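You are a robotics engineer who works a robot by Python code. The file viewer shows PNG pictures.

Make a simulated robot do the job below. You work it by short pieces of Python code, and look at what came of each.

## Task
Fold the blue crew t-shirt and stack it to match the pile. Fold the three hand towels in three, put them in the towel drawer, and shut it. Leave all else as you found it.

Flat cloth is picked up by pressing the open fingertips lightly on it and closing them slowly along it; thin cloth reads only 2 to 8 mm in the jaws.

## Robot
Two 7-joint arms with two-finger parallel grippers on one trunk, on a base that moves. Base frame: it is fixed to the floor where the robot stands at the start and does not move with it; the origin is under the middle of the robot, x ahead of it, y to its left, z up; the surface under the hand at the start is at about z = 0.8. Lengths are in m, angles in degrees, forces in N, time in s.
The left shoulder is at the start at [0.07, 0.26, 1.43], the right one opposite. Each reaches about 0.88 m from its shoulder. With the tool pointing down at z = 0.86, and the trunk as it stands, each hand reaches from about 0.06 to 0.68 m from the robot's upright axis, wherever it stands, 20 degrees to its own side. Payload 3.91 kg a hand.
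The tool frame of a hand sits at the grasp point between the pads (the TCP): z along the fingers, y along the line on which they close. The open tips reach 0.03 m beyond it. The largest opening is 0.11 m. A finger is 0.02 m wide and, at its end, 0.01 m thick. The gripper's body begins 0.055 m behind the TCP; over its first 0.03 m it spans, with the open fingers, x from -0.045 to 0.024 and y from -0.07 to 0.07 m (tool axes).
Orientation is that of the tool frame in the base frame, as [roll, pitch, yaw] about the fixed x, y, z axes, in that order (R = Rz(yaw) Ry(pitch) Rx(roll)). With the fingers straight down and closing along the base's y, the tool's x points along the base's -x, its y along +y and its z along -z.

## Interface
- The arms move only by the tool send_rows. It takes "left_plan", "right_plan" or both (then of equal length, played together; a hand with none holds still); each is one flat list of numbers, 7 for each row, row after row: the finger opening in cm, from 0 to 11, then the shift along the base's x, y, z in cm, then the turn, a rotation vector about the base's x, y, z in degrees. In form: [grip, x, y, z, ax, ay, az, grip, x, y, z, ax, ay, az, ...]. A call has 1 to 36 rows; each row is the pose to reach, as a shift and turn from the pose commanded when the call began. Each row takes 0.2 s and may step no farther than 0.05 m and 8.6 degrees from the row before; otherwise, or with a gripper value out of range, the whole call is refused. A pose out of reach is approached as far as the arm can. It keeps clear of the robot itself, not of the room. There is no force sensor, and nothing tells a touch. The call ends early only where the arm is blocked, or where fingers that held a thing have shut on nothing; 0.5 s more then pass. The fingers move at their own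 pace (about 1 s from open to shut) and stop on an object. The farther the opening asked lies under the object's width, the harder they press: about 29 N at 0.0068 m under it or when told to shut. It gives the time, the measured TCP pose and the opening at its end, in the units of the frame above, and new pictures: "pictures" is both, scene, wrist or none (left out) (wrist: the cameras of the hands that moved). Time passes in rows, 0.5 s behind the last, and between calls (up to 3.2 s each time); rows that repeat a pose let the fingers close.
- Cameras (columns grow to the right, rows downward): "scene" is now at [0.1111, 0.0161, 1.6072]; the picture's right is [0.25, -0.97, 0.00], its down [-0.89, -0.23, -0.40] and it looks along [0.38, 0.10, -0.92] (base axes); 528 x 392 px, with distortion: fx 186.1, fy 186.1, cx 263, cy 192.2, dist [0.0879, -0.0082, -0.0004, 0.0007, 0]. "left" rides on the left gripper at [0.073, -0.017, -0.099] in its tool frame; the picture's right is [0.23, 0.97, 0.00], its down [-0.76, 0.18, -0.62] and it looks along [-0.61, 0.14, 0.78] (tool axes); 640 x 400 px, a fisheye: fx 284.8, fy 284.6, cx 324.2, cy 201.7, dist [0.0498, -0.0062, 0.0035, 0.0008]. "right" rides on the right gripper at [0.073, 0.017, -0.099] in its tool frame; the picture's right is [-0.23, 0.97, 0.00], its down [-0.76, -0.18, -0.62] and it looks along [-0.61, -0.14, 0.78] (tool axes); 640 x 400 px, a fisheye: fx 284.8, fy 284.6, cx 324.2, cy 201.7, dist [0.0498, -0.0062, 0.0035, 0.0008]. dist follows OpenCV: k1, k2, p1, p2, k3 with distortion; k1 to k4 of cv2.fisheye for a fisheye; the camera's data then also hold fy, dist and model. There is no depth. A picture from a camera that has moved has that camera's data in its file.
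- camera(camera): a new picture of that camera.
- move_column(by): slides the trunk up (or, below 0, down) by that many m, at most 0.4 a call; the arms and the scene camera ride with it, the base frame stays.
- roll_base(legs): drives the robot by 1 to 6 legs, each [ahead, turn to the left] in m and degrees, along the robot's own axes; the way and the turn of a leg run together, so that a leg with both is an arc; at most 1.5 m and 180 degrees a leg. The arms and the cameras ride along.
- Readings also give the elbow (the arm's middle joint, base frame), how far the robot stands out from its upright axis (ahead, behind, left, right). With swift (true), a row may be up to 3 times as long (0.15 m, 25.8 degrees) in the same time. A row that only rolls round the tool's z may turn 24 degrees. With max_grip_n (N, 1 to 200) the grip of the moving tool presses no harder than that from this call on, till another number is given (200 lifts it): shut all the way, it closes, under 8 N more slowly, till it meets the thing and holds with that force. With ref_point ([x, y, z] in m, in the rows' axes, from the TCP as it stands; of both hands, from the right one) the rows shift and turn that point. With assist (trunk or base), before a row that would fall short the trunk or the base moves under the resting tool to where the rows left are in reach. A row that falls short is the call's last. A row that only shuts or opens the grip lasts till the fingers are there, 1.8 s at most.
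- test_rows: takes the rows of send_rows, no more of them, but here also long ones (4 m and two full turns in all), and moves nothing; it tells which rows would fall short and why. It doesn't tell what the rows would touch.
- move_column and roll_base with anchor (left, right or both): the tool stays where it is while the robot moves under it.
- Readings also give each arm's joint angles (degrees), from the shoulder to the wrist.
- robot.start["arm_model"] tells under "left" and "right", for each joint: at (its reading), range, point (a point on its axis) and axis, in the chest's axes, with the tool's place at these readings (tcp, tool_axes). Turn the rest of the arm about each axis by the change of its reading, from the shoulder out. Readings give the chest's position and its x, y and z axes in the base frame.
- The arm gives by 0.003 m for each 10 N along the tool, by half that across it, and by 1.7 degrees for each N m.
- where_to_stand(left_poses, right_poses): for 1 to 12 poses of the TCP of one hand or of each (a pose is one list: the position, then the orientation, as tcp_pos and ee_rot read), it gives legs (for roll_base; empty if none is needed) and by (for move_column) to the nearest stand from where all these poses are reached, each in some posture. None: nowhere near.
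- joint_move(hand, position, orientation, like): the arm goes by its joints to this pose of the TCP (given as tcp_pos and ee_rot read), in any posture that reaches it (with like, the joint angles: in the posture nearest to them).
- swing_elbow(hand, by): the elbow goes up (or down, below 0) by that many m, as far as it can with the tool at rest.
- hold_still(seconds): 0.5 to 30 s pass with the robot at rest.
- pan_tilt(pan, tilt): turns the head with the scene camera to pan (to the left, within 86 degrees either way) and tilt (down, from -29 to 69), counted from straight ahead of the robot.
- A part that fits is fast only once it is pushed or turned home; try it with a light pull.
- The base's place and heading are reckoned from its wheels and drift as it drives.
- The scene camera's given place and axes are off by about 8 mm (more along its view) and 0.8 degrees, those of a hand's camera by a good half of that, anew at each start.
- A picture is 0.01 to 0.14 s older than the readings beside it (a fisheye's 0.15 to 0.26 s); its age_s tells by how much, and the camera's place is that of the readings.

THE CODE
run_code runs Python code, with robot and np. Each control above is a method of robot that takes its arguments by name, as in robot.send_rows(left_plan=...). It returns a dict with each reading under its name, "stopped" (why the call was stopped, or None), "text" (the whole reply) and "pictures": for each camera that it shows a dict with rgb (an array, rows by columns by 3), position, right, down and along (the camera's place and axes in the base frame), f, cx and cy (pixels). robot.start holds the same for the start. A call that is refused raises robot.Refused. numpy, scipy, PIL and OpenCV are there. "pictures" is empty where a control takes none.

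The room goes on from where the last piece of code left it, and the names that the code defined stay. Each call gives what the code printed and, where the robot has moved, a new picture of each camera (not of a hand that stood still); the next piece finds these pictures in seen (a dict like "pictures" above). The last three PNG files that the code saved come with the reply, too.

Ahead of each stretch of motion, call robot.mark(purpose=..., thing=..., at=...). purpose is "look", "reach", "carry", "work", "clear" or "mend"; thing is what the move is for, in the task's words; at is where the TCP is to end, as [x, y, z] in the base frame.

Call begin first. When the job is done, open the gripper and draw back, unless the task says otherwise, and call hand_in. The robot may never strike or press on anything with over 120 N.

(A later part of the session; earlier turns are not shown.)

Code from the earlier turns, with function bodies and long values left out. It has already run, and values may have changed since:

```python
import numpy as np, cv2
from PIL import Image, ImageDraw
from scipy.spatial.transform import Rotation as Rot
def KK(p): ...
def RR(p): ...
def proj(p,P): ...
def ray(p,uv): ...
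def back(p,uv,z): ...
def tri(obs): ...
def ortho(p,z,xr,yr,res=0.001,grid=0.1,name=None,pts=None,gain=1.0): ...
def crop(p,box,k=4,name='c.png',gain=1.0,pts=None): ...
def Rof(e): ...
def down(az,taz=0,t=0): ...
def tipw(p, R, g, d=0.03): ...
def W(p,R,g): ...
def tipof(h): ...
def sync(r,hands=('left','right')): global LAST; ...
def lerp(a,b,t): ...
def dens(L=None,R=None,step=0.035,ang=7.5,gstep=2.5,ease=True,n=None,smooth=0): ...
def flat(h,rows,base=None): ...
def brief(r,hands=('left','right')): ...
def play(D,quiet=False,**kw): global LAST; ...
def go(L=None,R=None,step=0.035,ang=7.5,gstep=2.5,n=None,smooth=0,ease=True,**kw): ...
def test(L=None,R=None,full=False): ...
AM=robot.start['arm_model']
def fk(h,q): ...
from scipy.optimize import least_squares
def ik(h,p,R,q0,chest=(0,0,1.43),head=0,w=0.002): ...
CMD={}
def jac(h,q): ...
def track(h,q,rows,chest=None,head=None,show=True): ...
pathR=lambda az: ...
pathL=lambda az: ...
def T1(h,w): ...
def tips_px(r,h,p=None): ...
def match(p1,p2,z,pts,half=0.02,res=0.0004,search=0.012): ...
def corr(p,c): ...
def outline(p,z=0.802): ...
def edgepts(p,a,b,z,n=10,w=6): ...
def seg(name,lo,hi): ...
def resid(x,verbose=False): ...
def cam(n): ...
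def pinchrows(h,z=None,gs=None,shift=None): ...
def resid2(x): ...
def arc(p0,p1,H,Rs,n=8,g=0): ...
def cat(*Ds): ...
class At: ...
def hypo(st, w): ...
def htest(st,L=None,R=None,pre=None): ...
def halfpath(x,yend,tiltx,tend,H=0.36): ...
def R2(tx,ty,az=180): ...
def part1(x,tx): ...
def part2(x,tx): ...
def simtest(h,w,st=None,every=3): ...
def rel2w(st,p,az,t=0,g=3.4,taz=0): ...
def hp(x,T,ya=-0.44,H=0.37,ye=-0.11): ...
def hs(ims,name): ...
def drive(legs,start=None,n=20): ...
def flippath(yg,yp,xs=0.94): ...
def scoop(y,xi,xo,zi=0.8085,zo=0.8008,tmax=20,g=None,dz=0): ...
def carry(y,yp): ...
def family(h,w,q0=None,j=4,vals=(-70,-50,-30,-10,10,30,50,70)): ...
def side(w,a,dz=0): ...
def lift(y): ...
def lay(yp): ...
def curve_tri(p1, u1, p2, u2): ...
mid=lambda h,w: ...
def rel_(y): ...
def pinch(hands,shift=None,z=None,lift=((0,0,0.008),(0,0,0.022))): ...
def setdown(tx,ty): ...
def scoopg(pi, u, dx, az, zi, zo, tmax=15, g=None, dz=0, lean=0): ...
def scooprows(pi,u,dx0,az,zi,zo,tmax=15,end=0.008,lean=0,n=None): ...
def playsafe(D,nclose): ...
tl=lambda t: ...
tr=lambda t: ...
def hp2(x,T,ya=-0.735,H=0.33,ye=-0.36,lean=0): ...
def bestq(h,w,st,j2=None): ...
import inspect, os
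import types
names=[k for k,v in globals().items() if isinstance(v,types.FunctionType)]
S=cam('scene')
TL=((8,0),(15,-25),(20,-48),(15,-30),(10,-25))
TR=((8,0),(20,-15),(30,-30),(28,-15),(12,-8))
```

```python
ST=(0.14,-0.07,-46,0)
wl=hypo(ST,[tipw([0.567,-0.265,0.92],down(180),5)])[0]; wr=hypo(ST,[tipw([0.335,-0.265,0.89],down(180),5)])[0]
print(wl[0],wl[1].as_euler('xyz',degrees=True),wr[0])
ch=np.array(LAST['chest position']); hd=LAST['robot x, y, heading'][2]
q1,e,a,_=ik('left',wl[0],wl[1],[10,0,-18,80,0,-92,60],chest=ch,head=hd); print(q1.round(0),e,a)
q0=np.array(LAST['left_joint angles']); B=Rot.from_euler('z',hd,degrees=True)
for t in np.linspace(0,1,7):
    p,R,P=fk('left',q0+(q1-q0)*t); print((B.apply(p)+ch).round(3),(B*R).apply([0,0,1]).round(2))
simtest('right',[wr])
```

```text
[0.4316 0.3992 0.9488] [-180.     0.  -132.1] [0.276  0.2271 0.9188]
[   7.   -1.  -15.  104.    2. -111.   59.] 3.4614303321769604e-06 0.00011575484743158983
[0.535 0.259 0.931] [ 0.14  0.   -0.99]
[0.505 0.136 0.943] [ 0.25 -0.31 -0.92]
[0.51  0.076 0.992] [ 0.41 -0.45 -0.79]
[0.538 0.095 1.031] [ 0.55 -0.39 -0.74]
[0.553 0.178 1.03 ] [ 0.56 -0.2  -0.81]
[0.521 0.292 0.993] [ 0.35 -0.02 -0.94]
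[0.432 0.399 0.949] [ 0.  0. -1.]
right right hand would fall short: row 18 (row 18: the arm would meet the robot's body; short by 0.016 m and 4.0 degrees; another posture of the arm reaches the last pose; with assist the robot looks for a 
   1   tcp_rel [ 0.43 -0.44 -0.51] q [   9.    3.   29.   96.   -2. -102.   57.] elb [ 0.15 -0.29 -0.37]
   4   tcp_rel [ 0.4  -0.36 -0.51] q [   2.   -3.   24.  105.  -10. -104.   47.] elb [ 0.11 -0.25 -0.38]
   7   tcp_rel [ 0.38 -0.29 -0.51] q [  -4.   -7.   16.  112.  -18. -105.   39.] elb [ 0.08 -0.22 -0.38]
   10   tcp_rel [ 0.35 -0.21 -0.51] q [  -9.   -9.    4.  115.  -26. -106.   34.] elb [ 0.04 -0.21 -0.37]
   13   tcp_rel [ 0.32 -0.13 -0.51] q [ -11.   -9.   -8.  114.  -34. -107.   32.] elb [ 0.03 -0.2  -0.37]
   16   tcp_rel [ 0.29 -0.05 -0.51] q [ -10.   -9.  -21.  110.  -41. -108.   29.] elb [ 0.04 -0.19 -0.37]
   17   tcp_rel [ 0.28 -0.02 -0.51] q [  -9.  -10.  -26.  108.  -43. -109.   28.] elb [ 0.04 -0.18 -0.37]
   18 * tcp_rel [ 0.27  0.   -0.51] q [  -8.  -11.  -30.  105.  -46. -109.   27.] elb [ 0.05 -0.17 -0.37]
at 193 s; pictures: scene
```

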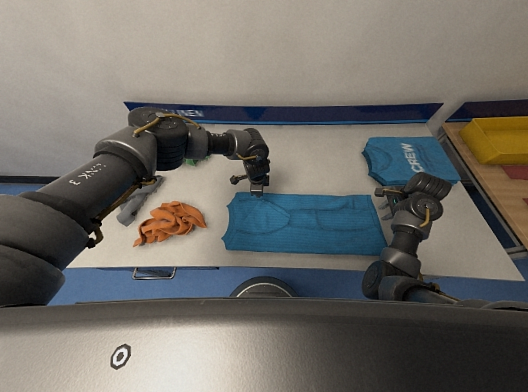

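```python
w=hp2(0.335,TR)
for i in (1,2,8,9):
    print('wp',i); family('right',hypo(ST,[w[i]])[0],q0=[-7,-8,-31,97,-41,-99,26],vals=(-80,-65,-50,-35))
for st in [(0.14,-0.07,-46,0),(0.16,-0.07,-46,0),(0.17,-0.06,-48,0),(0.18,-0.07,-50,0),(0.14,-0.05,-46,0),(0.18,-0.08,-45,0)]:
    print(st,htest(st,R=w)[:200])
```

```text
wp 1
-80 [  6.  -4. -36.  81. -80. -86.  70.] elb [ 0.134 -0.213 -0.371] res 0.00
-65 [  1.  -5. -33.  85. -65. -89.  52.] elb [ 0.104 -0.211 -0.375] res 0.00
-50 [ -1.  -4. -34.  88. -50. -90.  38.] elb [ 0.087 -0.215 -0.377] res 0.00
-35 [ -3.  -3. -36.  90. -35. -90.  25.] elb [ 0.076 -0.219 -0.377] res 0.00
wp 2
-80 [ -0. -12. -17.  79. -80. -88.  52.] elb [ 0.098 -0.176 -0.369] res 0.00
-65 [ -4. -13. -16.  83. -65. -90.  35.] elb [ 0.073 -0.169 -0.369] res 0.00
-50 [ -7. -12. -18.  86. -50. -91.  21.] elb [ 0.057 -0.169 -0.368] res 0.00
-35 [ -8. -12. -20.  88. -35. -91.   9.] elb [ 0.045 -0.171 -0.368] res 0.00
wp 8
-80 [ 23.  13. -64.  97. -79. -74.  97.] elb [ 0.23  -0.321 -0.339] res 0.61
-65 [ 14.  14. -54.  99. -65. -79.  73.] elb [ 0.18  -0.326 -0.357] res 0.00
-50 [  8.  13. -49. 101. -50. -82.  54.] elb [ 0.145 -0.324 -0.367] res 0.00
-35 [  5.  13. -48. 102. -35. -83.  38.] elb [ 0.125 -0.325 -0.37 ] res 0.00
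wp 9
-80 [ 16.   9. -59.  96. -79. -74.  93.] elb [ 0.191 -0.292 -0.358] res 1.16
-65 [ 14.  11. -59.  97. -65. -74.  80.] elb [ 0.176 -0.307 -0.361] res 0.00
-50 [  4.   9. -48.  99. -50. -79.  54.] elb [ 0.116 -0.297 -0.375] res 0.00
-35 [ -0.   8. -47. 101. -35. -81.  37.] elb [ 0.09  -0.293 -0.378] res 0.00
(0.14, -0.07, -46, 0) right hand would fall short: row 3 (row 3: the arm would meet the robot's body; short by 0.006 m and 5.0 degrees; another posture of the arm reaches the last pose; with assist the robot looks for a pl
(0.16, -0.07, -46, 0) right hand would fall short: row 3 (row 3: the arm would meet the robot's body; short by 0.004 m and 3.0 degrees; another posture of the arm reaches the last pose; with assist the robot looks for a pl
(0.17, -0.06, -48, 0) right hand would fall short: row 3 (row 3: the arm would meet the robot's body; short by 0.005 m and 4.0 degrees; another posture of the arm reaches the last pose; with assist the robot looks for a pl
(0.18, -0.07, -50, 0) right hand would fall short: row 3 (row 3: the arm would meet the robot's body; short by 0.004 m and 3.0 degrees; another posture of the arm reaches the last pose; with assist the robot looks for a pl
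(0.14, -0.05, -46, 0) right hand would fall short: row 3 (row 3: the arm would meet the robot's body; short by 0.006 m and 5.0 degrees; another posture of the arm reaches the last pose; with assist the robot looks for a pl
(0.18, -0.08, -45, 0) every row is in reach
at 193 s; pictures: scene
```

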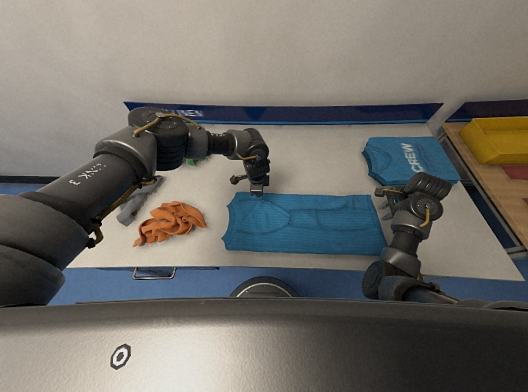

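```python
def hp3(x,T,ya=-0.735,H=0.33,ye=-0.36,tm=10,yh=-0.238):
    w=hp2(x,T,ya,H,ye); P_=(x,yh)
    w[0]=scoopg(P_,270,0.05,180,0.804,0.80,dz=0.04); w[1]=scoopg(P_,270,0.05,180,0.804,0.80); w[2]=scoopg(P_,270,0.012,180,0.804,0.80,tmax=tm)
    return w
def dtest(h,w,st):
    w=hypo(st,w); rows=dens(**{h[0].upper():w},step=0.06,ang=10,ease=False)[h]
    idx=np.unique(np.linspace(0,len(rows)-1,min(36,len(rows))).round().astype(int)); rows=[rows[i] for i in idx]
    return robot.test_rows(**{h+'_plan':flat(h,rows)})['text'][:160]
for st in [(0.17,-0.07,-45,0),(0.16,-0.07,-44,0),(0.17,-0.06,-44,0),(0.18,-0.06,-45,0),(0.15,-0.07,-42,0)]:
    w=hp3(0.335,TR)
    print(st,htest(st,R=w)[:120],'|',dtest('right',w,st))
    q=[10,0,-18,80,0,-92,60]; o=[]
    for w in hp3(0.567,TL):
        q,e,a,P=ik('left',w[0],w[1],q,chest=(st[0],st[1],1.43),head=st[2]); o.append((q.round(0),round(e,3)))
    print('   left apex',o[5],o[4])
```

```text
(0.17, -0.07, -45, 0) every row is in reach | every row is in reach
   left apex (array([ 66., -21., -62.,  36., -17., -47., 139.]), np.float64(0.0)) (array([ 30., -13., -41.,  64.,  11., -69.,  81.]), np.float64(0.0))
(0.16, -0.07, -44, 0) every row is in reach | every row is in reach
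   left apex (array([ 68., -21., -67.,  34., -20., -43., 146.]), np.float64(0.005)) (array([ 31., -14., -39.,  61.,  10., -68.,  80.]), np.float64(0.0))
(0.17, -0.06, -44, 0) every row is in reach | every row is in reach
   left apex (array([ 68., -21., -69.,  35., -21., -43., 148.]), np.float64(0.013)) (array([ 32., -15., -41.,  59.,  10., -67.,  81.]), np.float64(0.0))
(0.18, -0.06, -45, 0) every row is in reach | every row is in reach
   left apex (array([ 68., -21., -68.,  36., -20., -45., 148.]), np.float64(0.009)) (array([ 31., -14., -42.,  61.,  11., -68.,  83.]), np.float64(0.0))
(0.15, -0.07, -42, 0) every row is in reach | every row is in reach
   left apex (array([ 68., -21., -69.,  35., -21., -41., 147.]), np.float64(0.015)) (array([ 32., -16., -38.,  58.,   9., -66.,  78.]), np.float64(0.0))
at 193 s; pictures: scene
```

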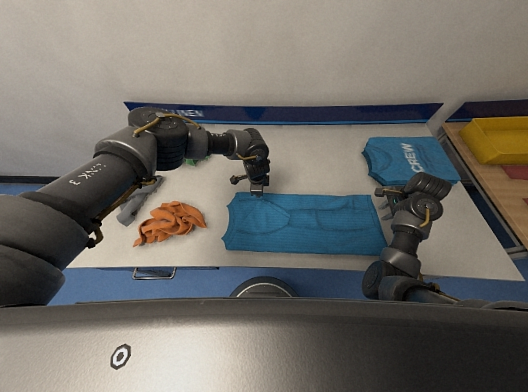

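```python
ST=(0.17,-0.075,-45,0)
wl=hypo(ST,[tipw([0.567,-0.265,0.905],down(180),5)])[0]; wr=hypo(ST,[tipw([0.335,-0.275,0.885],down(180),5)])[0]
print(T1('right',[wr]))
q1,e,a,_=ik('left',wl[0],wl[1],[10,0,-18,80,0,-92,60],chest=ch,head=hd); print(q1.round(0),e,a)
robot.mark(purpose='reach',thing='hem of the blue crew t-shirt',at=[0.567,-0.265,0.935])
r=robot.joint_move(hand='left',position=[float(v) for v in wl[0]],orientation=[float(v) for v in wl[1].as_euler('xyz',degrees=True)],like=[float(v) for v in q1])
sync(r,['left']); brief(r)
for st in [(0.17,-0.075,-45,0),(0.17,-0.085,-46,0),(0.16,-0.09,-44,0),(0.17,-0.1,-43,0),(0.17,-0.12,-40,0)]:
    print(st,'L',dtest('left',hp3(0.567,TL),st),'| R',dtest('right',hp3(0.335,TR),st))
```

```text
right hand would fall short: row 1 (row 1: the arm would meet the robot's body; short by 0.014 m and 4.0 degrees; another posture of the arm reaches t
[   4.   -1.  -19.  104.    2. -109.   63.] 3.418032070202714e-06 6.084662660893e-05
left tcp [0.4102, 0.3733, 0.9339] err_mm [0. 0. 0.] rot [-179.8, -0.1, -133.2] aerr 0.0 open 0.0378 j [4.1, -0.9, -19.1, 104.5, 2.0, -108.5, 62.1] elb [0.119, 0.462, 1.054]
right tcp [0.4579, -0.2398, 0.9197] err_mm [-0.5  0.2 -0.3] rot [176.9, 0.0, 90.0] aerr 0.1 open 0.0354 j [11.0, 4.9, 30.6, 91.9, 0.5, -101.1, 60.4] elb [0.179, -0.088, 1.066]
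t 195.9 stopped None base [0.0006, 0.2131, 1.9] chest z 1.4292
(0.17, -0.075, -45, 0) L every row is in reach | R every row is in reach
(0.17, -0.085, -46, 0) L every row is in reach | R every row is in reach
(0.16, -0.09, -44, 0) L every row is in reach | R every row is in reach
(0.17, -0.1, -43, 0) L every row is in reach | R every row is in reach
(0.17, -0.12, -40, 0) L every row is in reach | R every row is in reach
at 196 s; pictures: scene, left
```

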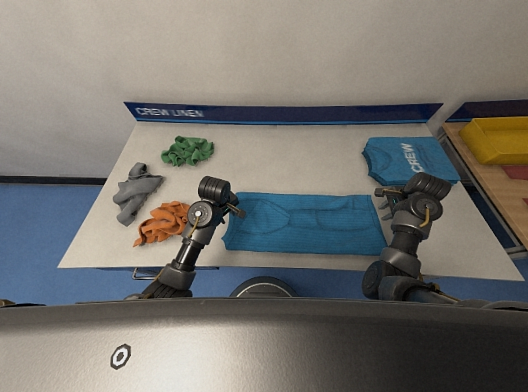

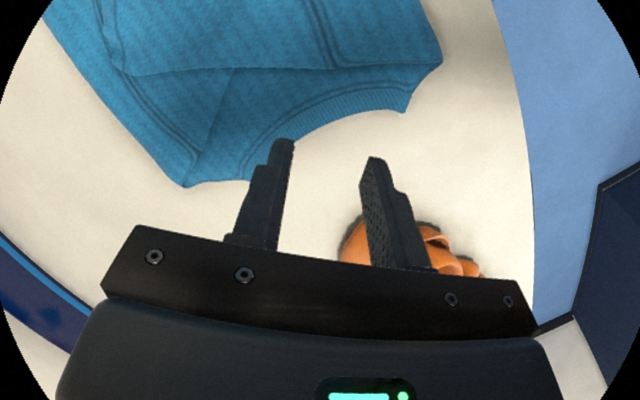

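```python
ST=(0.165,-0.11,-41,0)
print('L',dtest('left',hp3(0.567,TL),ST),'| R',dtest('right',hp3(0.335,TR),ST))
wr=hypo(ST,[tipw([0.335,-0.285,0.865],down(180,-30,6),5)])[0]
t=T1('right',[wr]); print(t)
x0,y0,h0=LAST['robot x, y, heading']
def f(v):
    x,y,h=x0,y0,h0+v[0]; n=40
    for i in range(n):
        hm=np.radians(h+v[2]/n/2); x+=v[1]/n*np.cos(hm); y+=v[1]/n*np.sin(hm); h+=v[2]/n
    return [x-ST[0],y-ST[1],(h-ST[2])/100]
v=least_squares(f,[-85,0.35,40]).x; legs=[[0,float(v[0])],[float(v[1]),float(v[2])]]; print(legs); drive(legs)
if 'every row' in t:
    robot.mark(purpose='reach',thing='hem of the blue crew t-shirt',at=[0.335,-0.285,0.895])
    go(R=[wr],step=0.045,ang=8)
    r=robot.roll_base(legs=legs); sync(r); brief(r)
```

```text
L every row is in reach | R every row is in reach
every row is in reach
[[0, -86.96412622887071], [0.37160514024295427, 44.06412623004664]]
end [  0.165  -0.11  -41.   ] mast max x 0.199 nearest leg 0.539
right tcp [0.2401, 0.1998, 0.8939] err_mm [-1.1 -0.1 -0.1] rot [-176.8, 5.1, -137.1] aerr 0.3 open 0.0502 j [-8.4, 1.7, -40.4, 109.2, -48.3, -99.8, 46.7] elb [0.047, -0.035, 1.051]
t 200.1 stopped None base [0.0006, 0.2131, 1.9] chest z 1.4295
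left tcp [0.5645, -0.2724, 0.9342] err_mm [0. 0. 0.] rot [-180.0, 0.0, -176.3] aerr 0.0 open 0.0378 j [4.3, -0.9, -19.2, 104.2, 2.0, -108.6, 62.2] elb [0.414, -0.01, 1.055]
right tcp [0.3221, -0.2829, 0.8941] err_mm [0. 0. 0.] rot [-176.9, 5.3, -179.7] aerr 0.0 open 0.0502 j [-8.5, 1.6, -40.2, 109.3, -48.3, -99.6, 46.2] elb [0.02, -0.323, 1.051]
t 206.8 stopped None base [0.1603, -0.1062, -41.4] chest z 1.4295
at 207 s; pictures: scene, right, left
```

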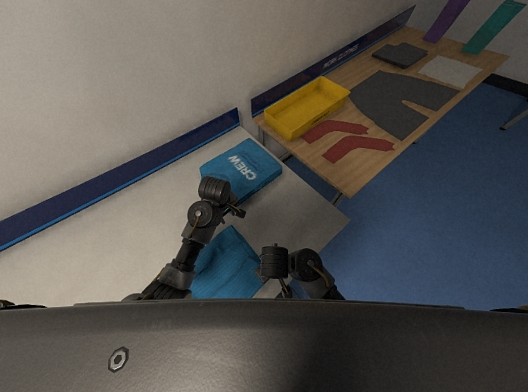

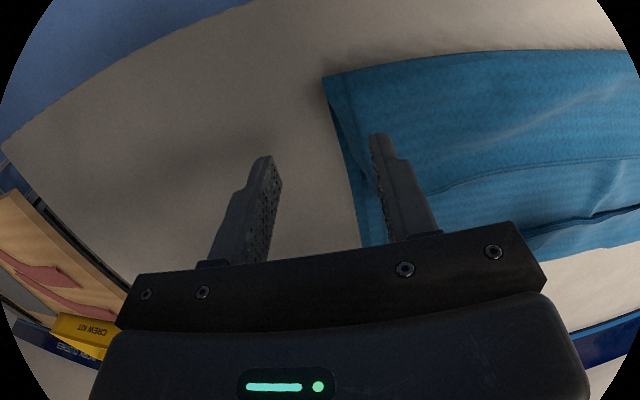

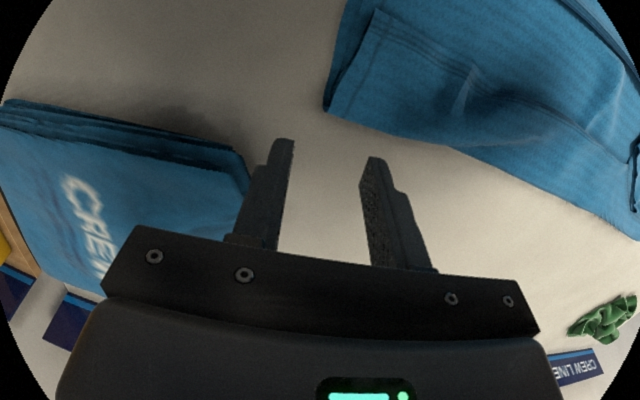

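```python
pl=cam('left'); pr=cam('right'); S=cam('scene')
a=ortho(pl,0.804,(0.42,0.72),(-0.42,-0.12),0.0006,grid=0.05,gain=1.2); b=ortho(pr,0.804,(0.20,0.50),(-0.42,-0.12),0.0006,grid=0.05,gain=1.6)
hs([a,b],'a.png')
ortho(S,0.805,(0.2,1.1),(-0.8,0.3),0.0013,grid=0.1,name='b.png',gain=1.5);
```

```text
at 207 s; pictures: a.png, b.png
```

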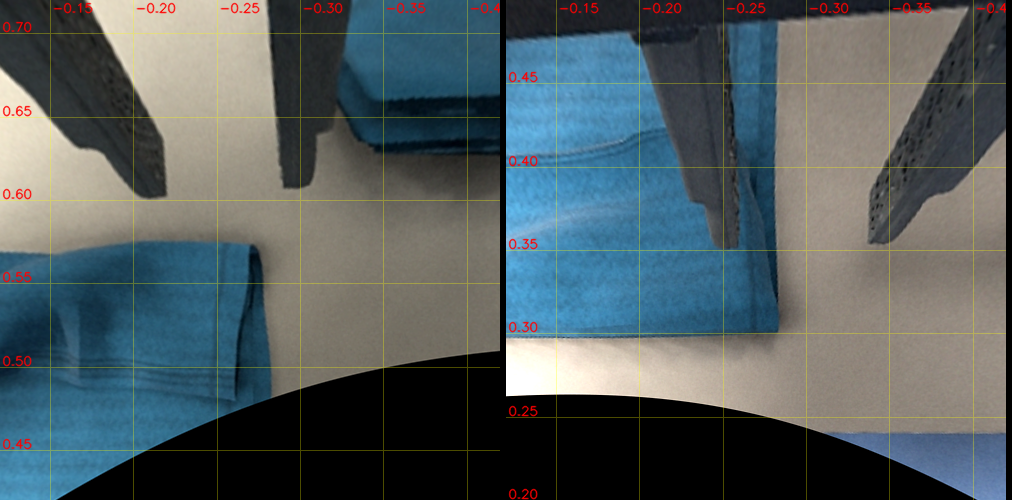

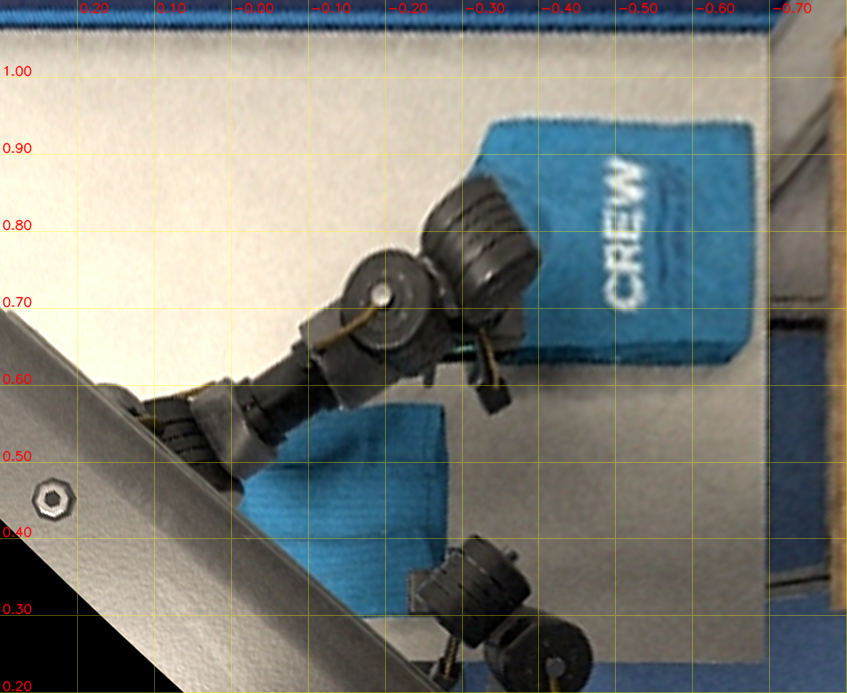

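```python
PL=(0.552,-0.236); PR=(0.323,-0.243)
robot.mark(purpose='reach',thing='hem of the blue crew t-shirt',at=[0.552,-0.25,0.831])
wL=[scoopg(PL,270,0.055,180,0.8035,0.7998,dz=0.03),scoopg(PL,270,0.055,180,0.8035,0.7998)]
wR=[scoopg(PR,270,0.053,180,0.8035,0.7998,dz=0.025),scoopg(PR,270,0.053,180,0.8035,0.7998)]
A=dens(wL,wR,step=0.025)
sl=scooprows(PL,270,0.055,180,0.8035,0.7998,tmax=12,n=6); sr=scooprows(PR,270,0.053,180,0.8035,0.7998,tmax=12,n=6)
up=lambda w,d:(w[0]+np.array(d),w[1],0)
B={'left':sl+[up(sl[-1],(0,-0.002,0.008)),up(sl[-1],(0,-0.012,0.025))],'right':sr+[up(sr[-1],(0,-0.002,0.008)),up(sr[-1],(0,-0.012,0.025))]}
D=cat(A,B); print(len(D['left']))
t=robot.test_rows(left_plan=flat('left',D['left']),right_plan=flat('right',D['right']))['text']; print(t)
if 'every row' in t:
    play(A); playsafe(B,len(sl))
```

```text
18
every row is in reach
left tcp [0.5523, -0.2655, 0.8324] err_mm [0.3 0.  0.8] rot [176.1, 0.1, -179.9] aerr 0.2 open 0.0546 j [3.7, 0.4, -23.0, 86.5, 1.4, -93.3, 62.8] elb [0.415, -0.002, 1.054]
right tcp [0.3239, -0.2717, 0.8325] err_mm [ 0.9 -0.1  0.9] rot [175.8, -0.1, 179.9] aerr 0.3 open 0.0531 j [-6.9, 0.1, -37.4, 95.0, -45.6, -89.9, 41.9] elb [0.035, -0.324, 1.051]
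t 208.5 stopped None base [0.1603, -0.1062, -41.4] chest z 1.4297
left tcp [0.5528, -0.2583, 0.8545] err_mm [ 0.8 -0.1 -0.5] rot [168.2, -0.1, -180.0] aerr 0.2 open 0.0048 j [7.0, 1.9, -27.7, 87.3, 2.3, -103.6, 65.7] elb [0.435, -0.01, 1.057]
right tcp [0.3237, -0.2665, 0.855] err_mm [ 0.7 -1.3  0. ] rot [168.1, -0.2, 179.8] aerr 0.3 open 0.004 j [-15.6, -8.2, -24.3, 100.8, -33.1, -94.4, 14.4] elb [0.028, -0.254, 1.063]
t 212.7 stopped None base [0.1605, -0.1063, -41.4] chest z 1.4295
at 213 s; pictures: scene, right, left
```

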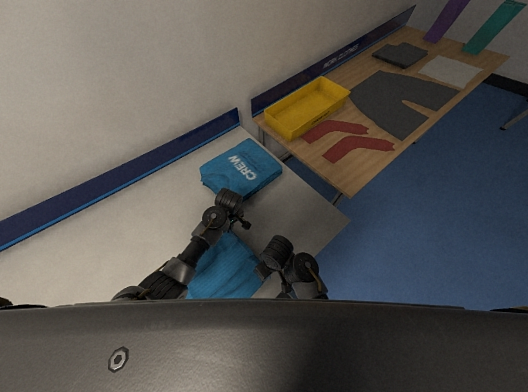

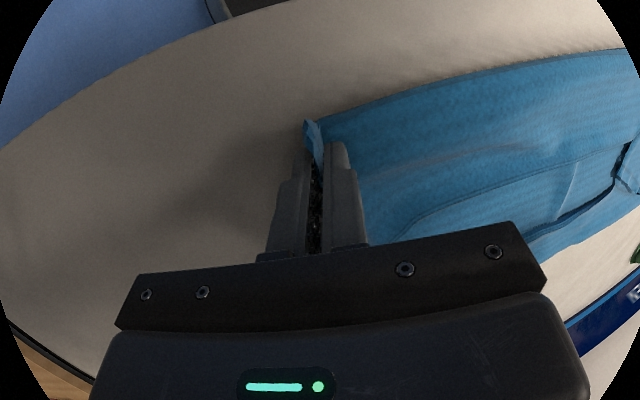

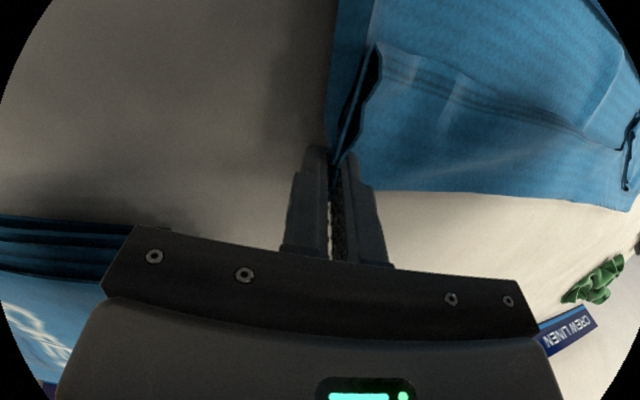

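```python
pl=cam('left'); pr=cam('right')
hs([crop(pl,(270,60,410,240),4,None,1.4),crop(pr,(260,70,400,250),4,None,1.8)],'a.png')
```

```text
at 213 s; pictures: a.png
```

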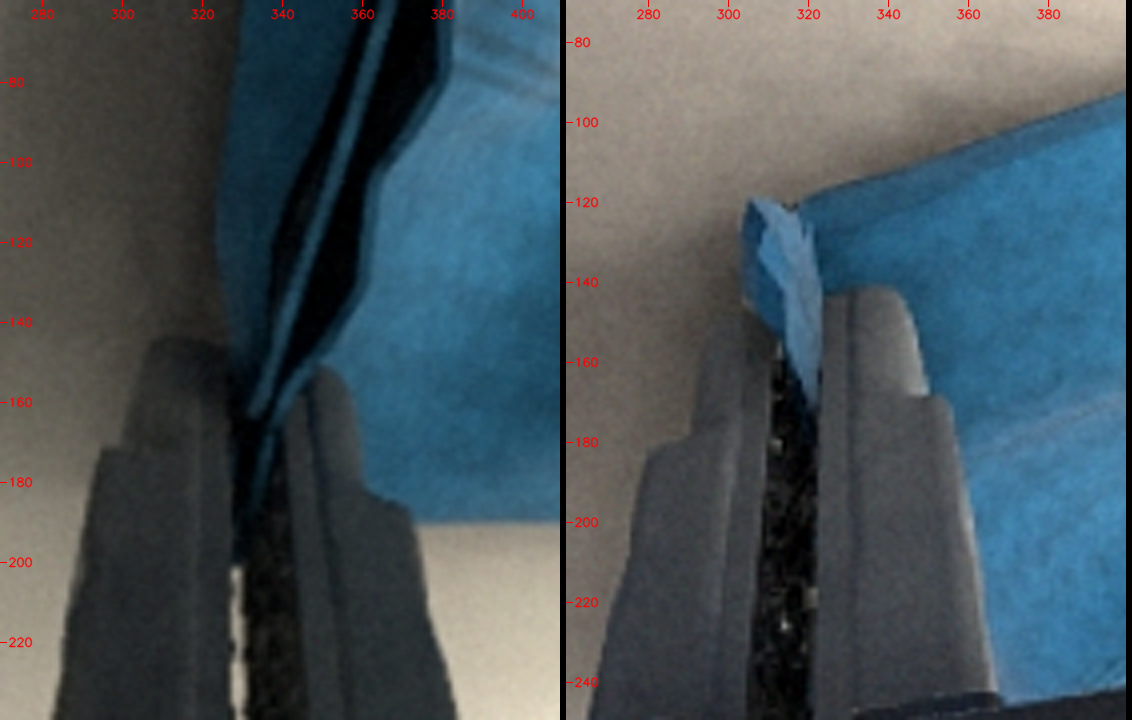

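```python
XL,XR=0.553,0.323
def p1(x,T,ya=-0.735,H=0.33): return [tipw([x,-0.33,0.855],R2(*T[0]),0),tipw([x,-0.55,0.94],R2(*T[1]),0),tipw([x,ya,0.8+H],R2(*T[2]),0)]
TL=((6,5),(15,-25),(20,-48),(15,-30),(10,-25)); TR=((6,3),(20,-15),(30,-30),(28,-15),(12,-8))
D=dens(p1(XL,TL),p1(XR,TR),step=0.03,ang=6,smooth=1.5); print(len(D['left']))
t=robot.test_rows(left_plan=flat('left',D['left']),right_plan=flat('right',D['right']))['text']; print(t)
if 'every row' in t:
    robot.mark(purpose='work',thing='blue crew t-shirt (fold in half)',at=[float(v) for v in D['left'][-1][0]])
    play(D)
```

```text
20
every row is in reach
left tcp [0.5429, -0.7148, 1.1481] err_mm [ 0.2 -0.7 -0.8] rot [-130.3, 13.2, -165.0] aerr 0.1 open 0.0045 j [56.8, -20.1, -55.7, 49.8, -9.0, -55.9, 123.6] elb [0.505, -0.273, 1.254]
right tcp [0.3081, -0.7231, 1.1518] err_mm [ 0.1 -1.1 -0.7] rot [-146.3, 25.3, -164.1] aerr 0.4 open 0.004 j [17.3, -5.1, 20.5, 127.8, 15.0, -104.0, -84.7] elb [0.16, -0.427, 1.078]
t 218.1 stopped None base [0.1604, -0.1063, -41.4] chest z 1.4295
at 218 s; pictures: scene, right, left
```

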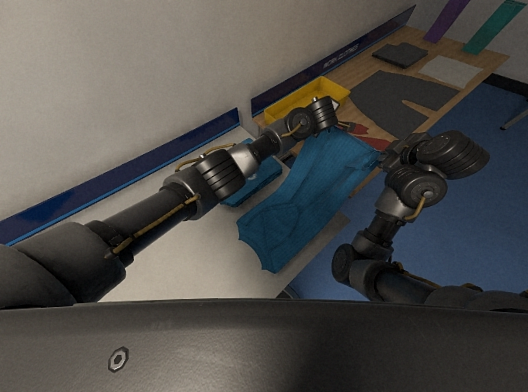

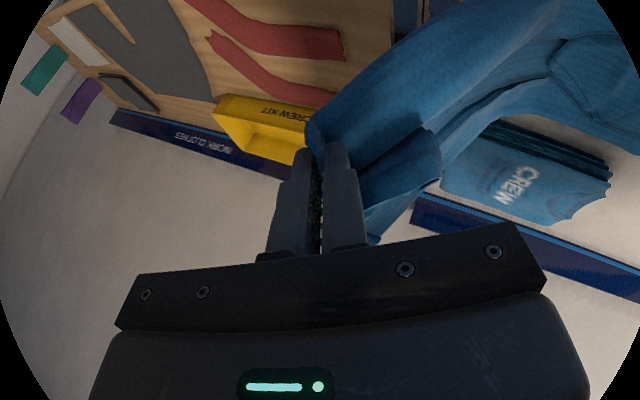

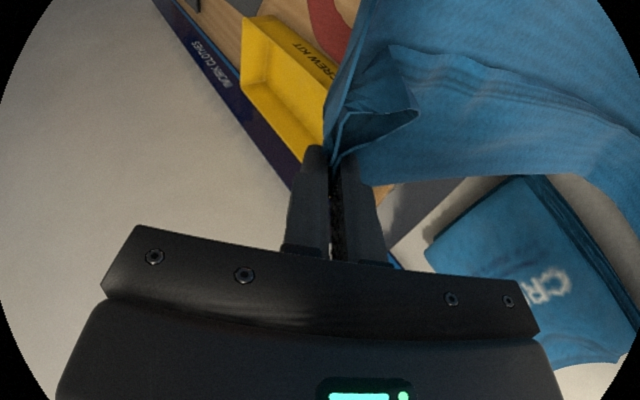

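```python
S=cam('scene')
a=ortho(S,0.806,(0.2,1.0),(-0.8,-0.1),0.001,grid=0.05,gain=1.8)
hs([a,crop(S,(210,110,400,290),3,None,1.8)],'a.png')
```

```text
at 219 s; pictures: a.png
```

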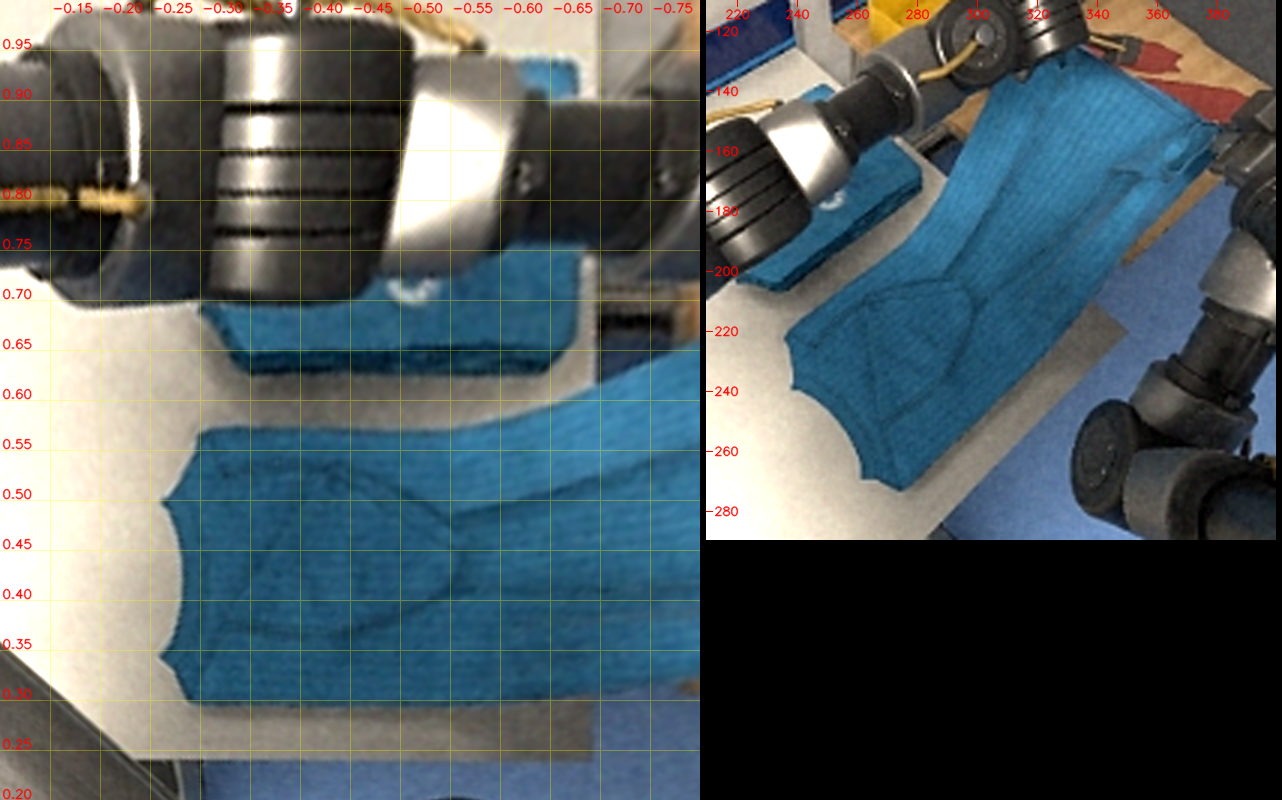

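```python
def p2(x,T,ya,H,neck,Ta):
    ye=neck-0.09; yf=neck-0.358
    return [tipw([x,ya,0.8+H],R2(*Ta),0),tipw([x,yf-0.04,1.075],R2(*T[2]),0),tipw([x,yf+0.14,0.98],R2(*T[3]),0),tipw([x,ye-0.02,0.87],R2(*T[4]),0),tipw([x,ye,0.835],R2(*T[4]),0)]
for Ta in [(20,-54),(14,-56)]:
    wl=p2(XL,TL,-0.756,0.335,-0.284,Ta); wr=p2(XR,TR,-0.756,0.335,-0.284,(30,-33))
    D=cat(dens(wl[:1],wr[:1],n=2))
    sv=dict(CMD); CMD['left']=wl[0]; CMD['right']=wr[0]; D2=dens(wl[1:],wr[1:],step=0.03,ang=6,smooth=1.5); CMD.update(sv)
    D=cat(D,D2); print(len(D['left']))
    t=robot.test_rows(left_plan=flat('left',D['left']),right_plan=flat('right',D['right']))['text']; print(t)
    qs=track('left',LAST['left_joint angles'],D['left'][:3])
    if 'every row' in t: break
```

```text
20
every row is in reach
left [ 0.543 -0.724  1.15 ] q [ 57. -20. -57.  49.  -6. -52. 124.] elb [ 0.504 -0.275  1.255] err 0.000 0.0
left [ 0.543 -0.733  1.152] q [ 57. -21. -59.  46.  -4. -48. 125.] elb [ 0.5   -0.279  1.258] err 0.000 0.0
left [ 0.543 -0.722  1.143] q [ 56. -19. -59.  50.  -4. -50. 124.] elb [ 0.506 -0.27   1.247] err 0.000 0.0
at 219 s; pictures: scene
```

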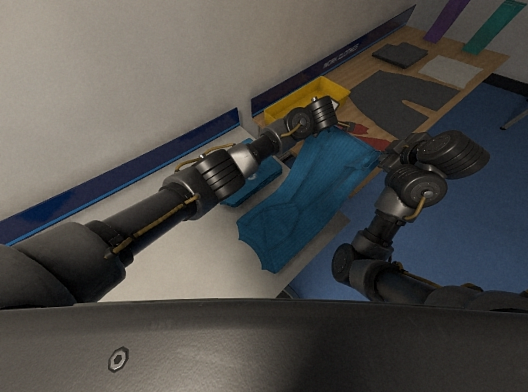

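```python
robot.mark(purpose='work',thing='blue crew t-shirt (fold in half)',at=[float(v) for v in D['left'][-1][0]])
D={h:v[:2]+[v[1]]+v[2:] for h,v in D.items()}
play(D)
S=cam('scene')
a=ortho(S,0.812,(0.2,1.0),(-0.8,-0.1),0.001,grid=0.05,gain=1.8,name='a.png')
```

```text
left tcp [0.5486, -0.3616, 0.8611] err_mm [ 0.8 -0.1 -0.7] rot [-154.6, 9.2, -175.7] aerr 0.2 open 0.0045 j [16.5, 16.1, -51.3, 89.9, -21.9, -61.3, 119.4] elb [0.528, 0.02, 1.08]
right tcp [0.3171, -0.3707, 0.8639] err_mm [ 0.3 -0.8 -0.2] rot [-171.8, 12.0, -178.4] aerr 0.2 open 0.004 j [2.6, 20.9, -57.3, 109.5, -18.4, -83.5, 36.3] elb [-0.009, -0.457, 1.0681]
t 223.9 stopped None base [0.1605, -0.1063, -41.4] chest z 1.4295
at 224 s; pictures: scene, right, left, a.png
```

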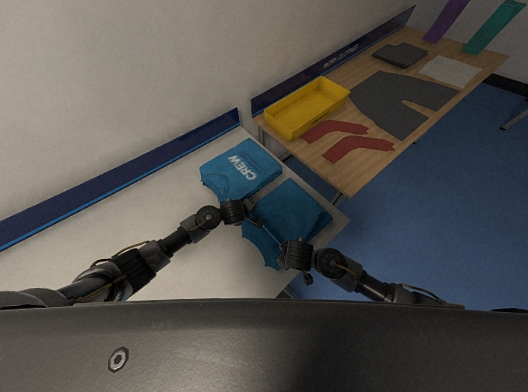

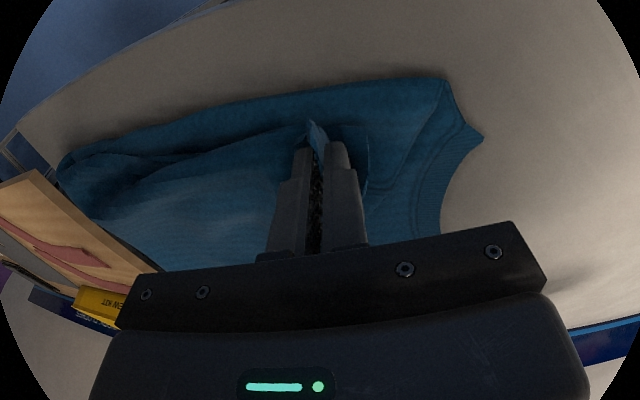

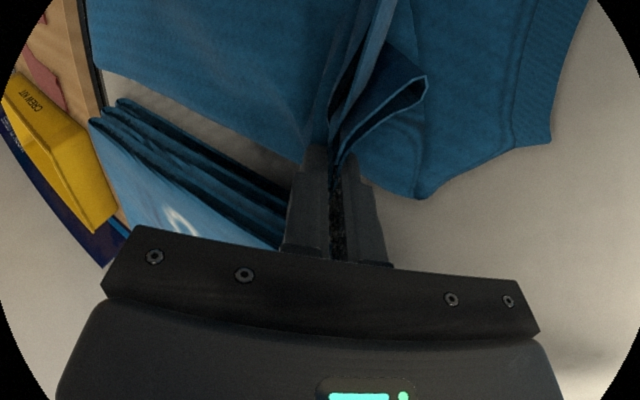

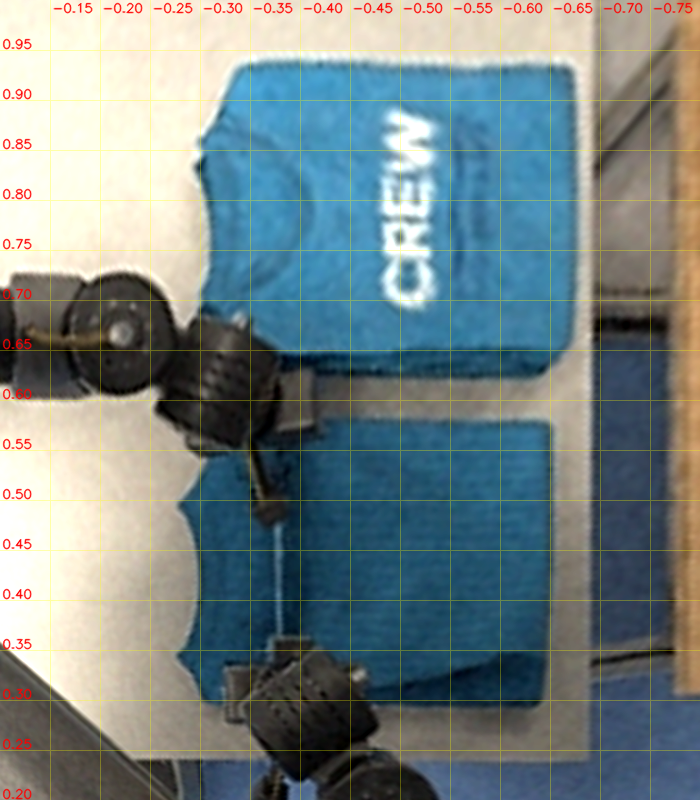

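```python
pr=cam('right'); pl=cam('left')
crop(pr,(30,70,380,290),4,'a.png',2.6)
a=ortho(pr,0.812,(0.25,0.55),(-0.70,-0.25),0.0005,grid=0.05,gain=2.6,name='b.png')
crop(S,(235,165,345,280),8,'c.png',2.4);
```

```text
at 224 s; pictures: a.png, b.png, c.png
```

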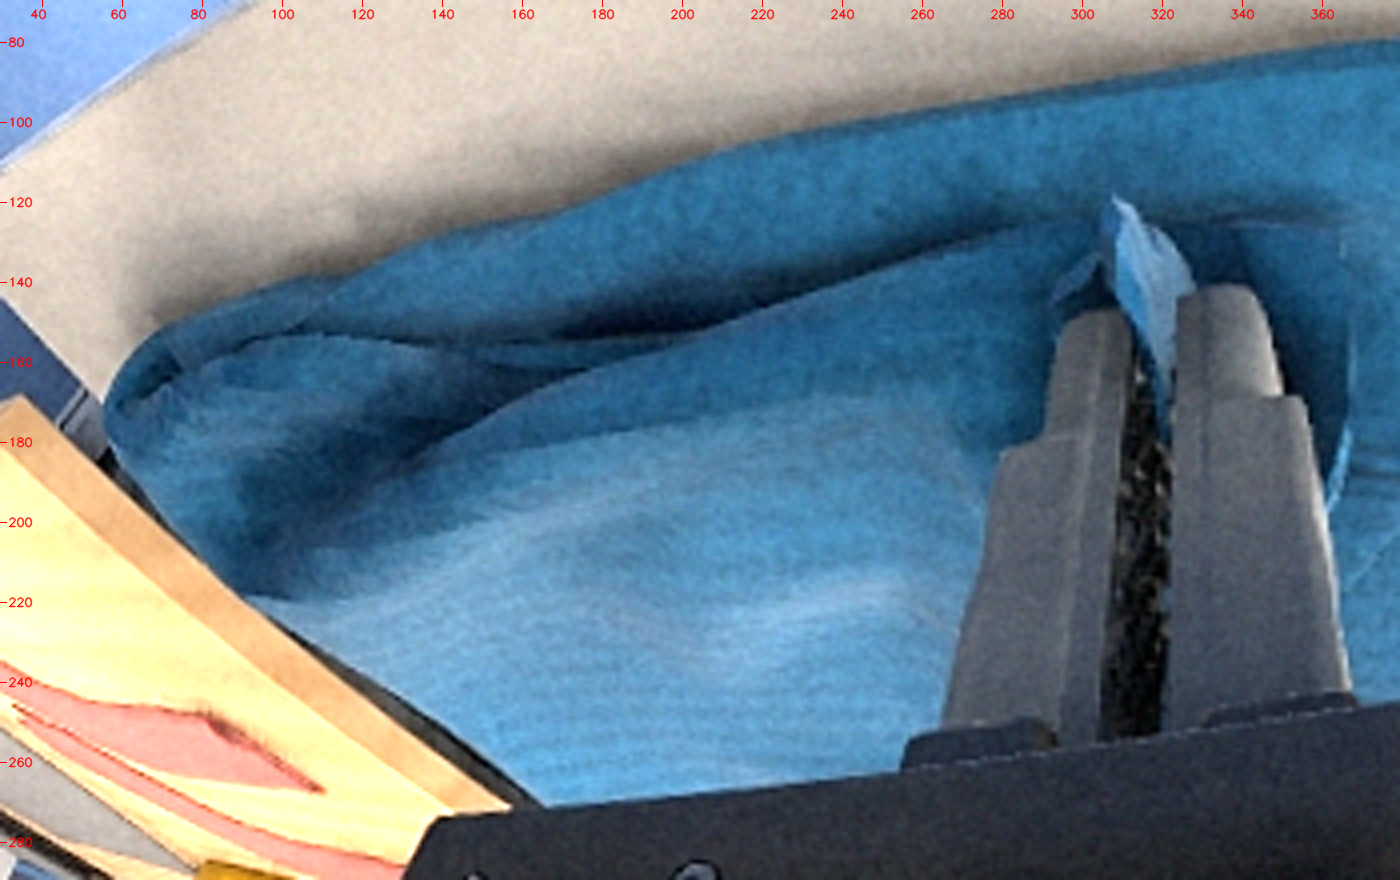

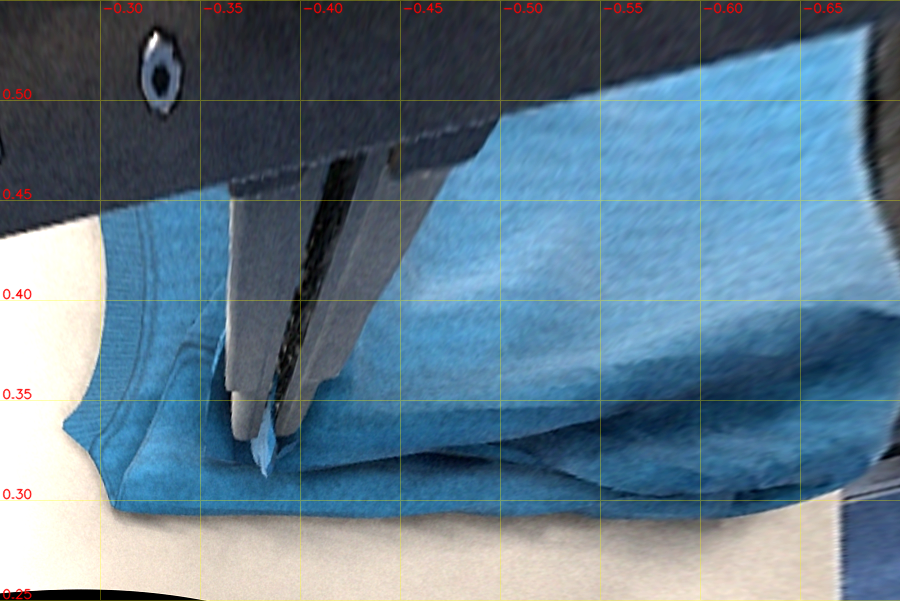

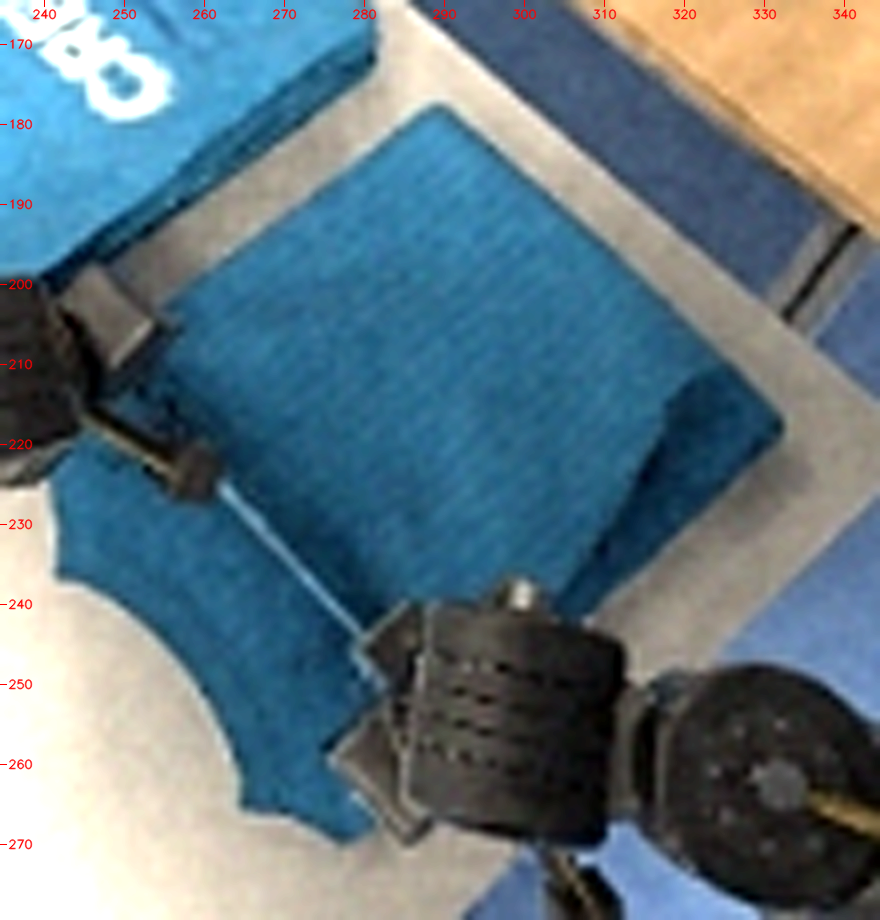

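```python
def rel2(x,T,dx):
    return [tipw([x,-0.358,0.829],R2(*T),0),tipw([x,-0.354,0.824],R2(*T),2.6),tipw([x+dx,-0.335,0.821],R2(*T),3.0),tipw([x+dx,-0.285,0.821],R2(T[0],T[1]*0.8),3.0),tipw([x+dx,-0.275,0.865],R2(T[0],T[1]*0.6),4.0)]
wl=rel2(XL,(10,-25),-0.008); wr=rel2(XR-0.002,(12,-10),0.008)
D=dens(wl,wr,step=0.02,ang=6,gstep=1.0); print(len(D['left']))
t=robot.test_rows(left_plan=flat('left',D['left']),right_plan=flat('right',D['right']))['text']; print(t)
if 'every row' in t:
    robot.mark(purpose='clear',thing='blue crew t-shirt (lay the hem flat)',at=[float(v) for v in D['left'][-1][0]])
    play(D)
    S=cam('scene'); a=ortho(S,0.815,(0.2,1.0),(-0.8,-0.1),0.001,grid=0.05,gain=1.8,name='a.png')
```

```text
11
every row is in reach
left tcp [0.5408, -0.2676, 0.8932] err_mm [ 1.  -0.2 -0.3] rot [-164.7, 9.7, -177.5] aerr 0.2 open 0.0384 j [2.8, 12.0, -24.7, 105.1, -58.1, -80.0, 127.9] elb [0.46, 0.059, 1.059]
right tcp [0.3233, -0.2732, 0.8938] err_mm [ 0.5 -1.3 -0.4] rot [-173.7, 11.6, -178.8] aerr 0.4 open 0.0382 j [7.1, 14.6, -73.9, 111.9, -11.6, -93.5, 44.6] elb [0.036, -0.438, 1.06]
t 226.7 stopped None base [0.1605, -0.1063, -41.4] chest z 1.4296
at 227 s; pictures: scene, right, left, a.png
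```

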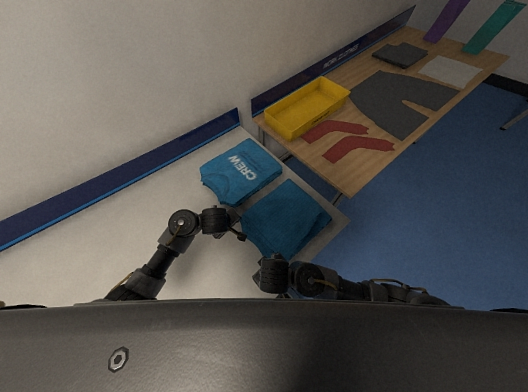

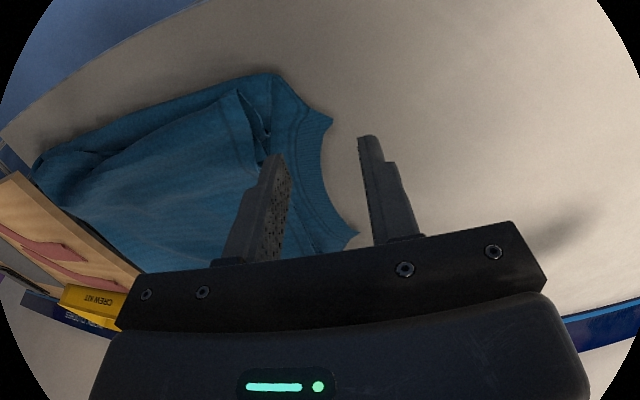

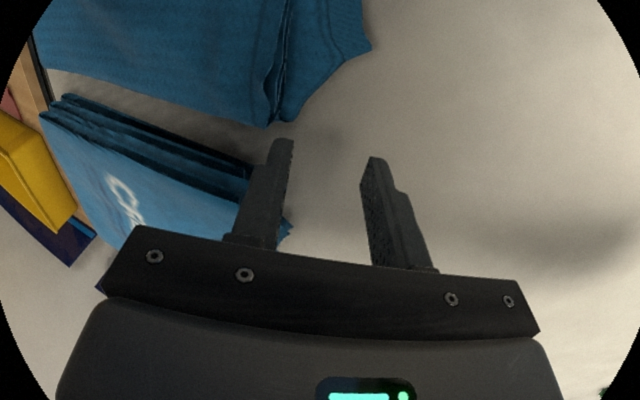

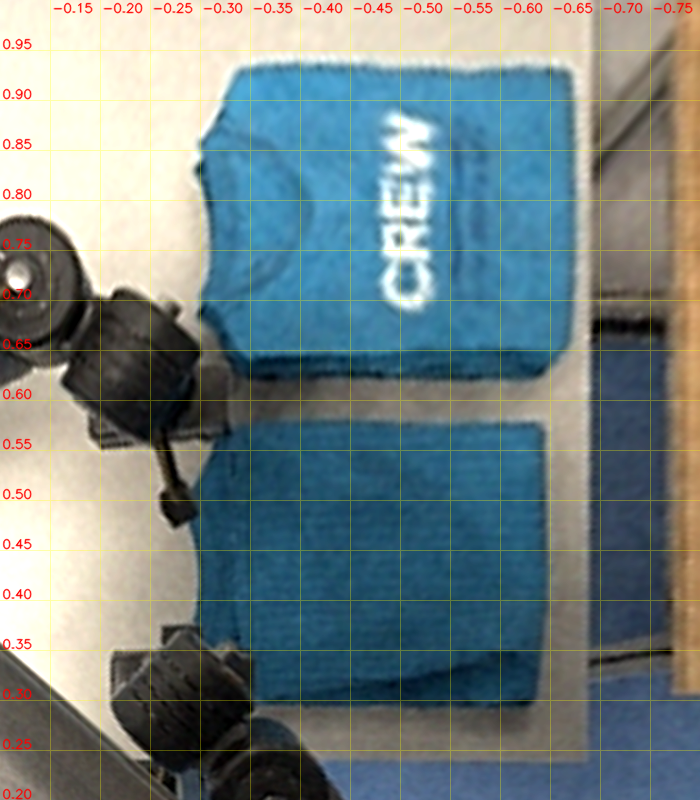

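```python
pr=cam('right'); pl=cam('left'); S0=S
crop(pr,(20,55,370,290),4,'a.png',2.4)
a=ortho(pr,0.812,(0.25,0.55),(-0.70,-0.25),0.0005,grid=0.05,gain=2.4,name='b.png')
crop(pl,(20,0,390,260),3,'c.png',2.0);
```

```text
at 227 s; pictures: a.png, b.png, c.png
```

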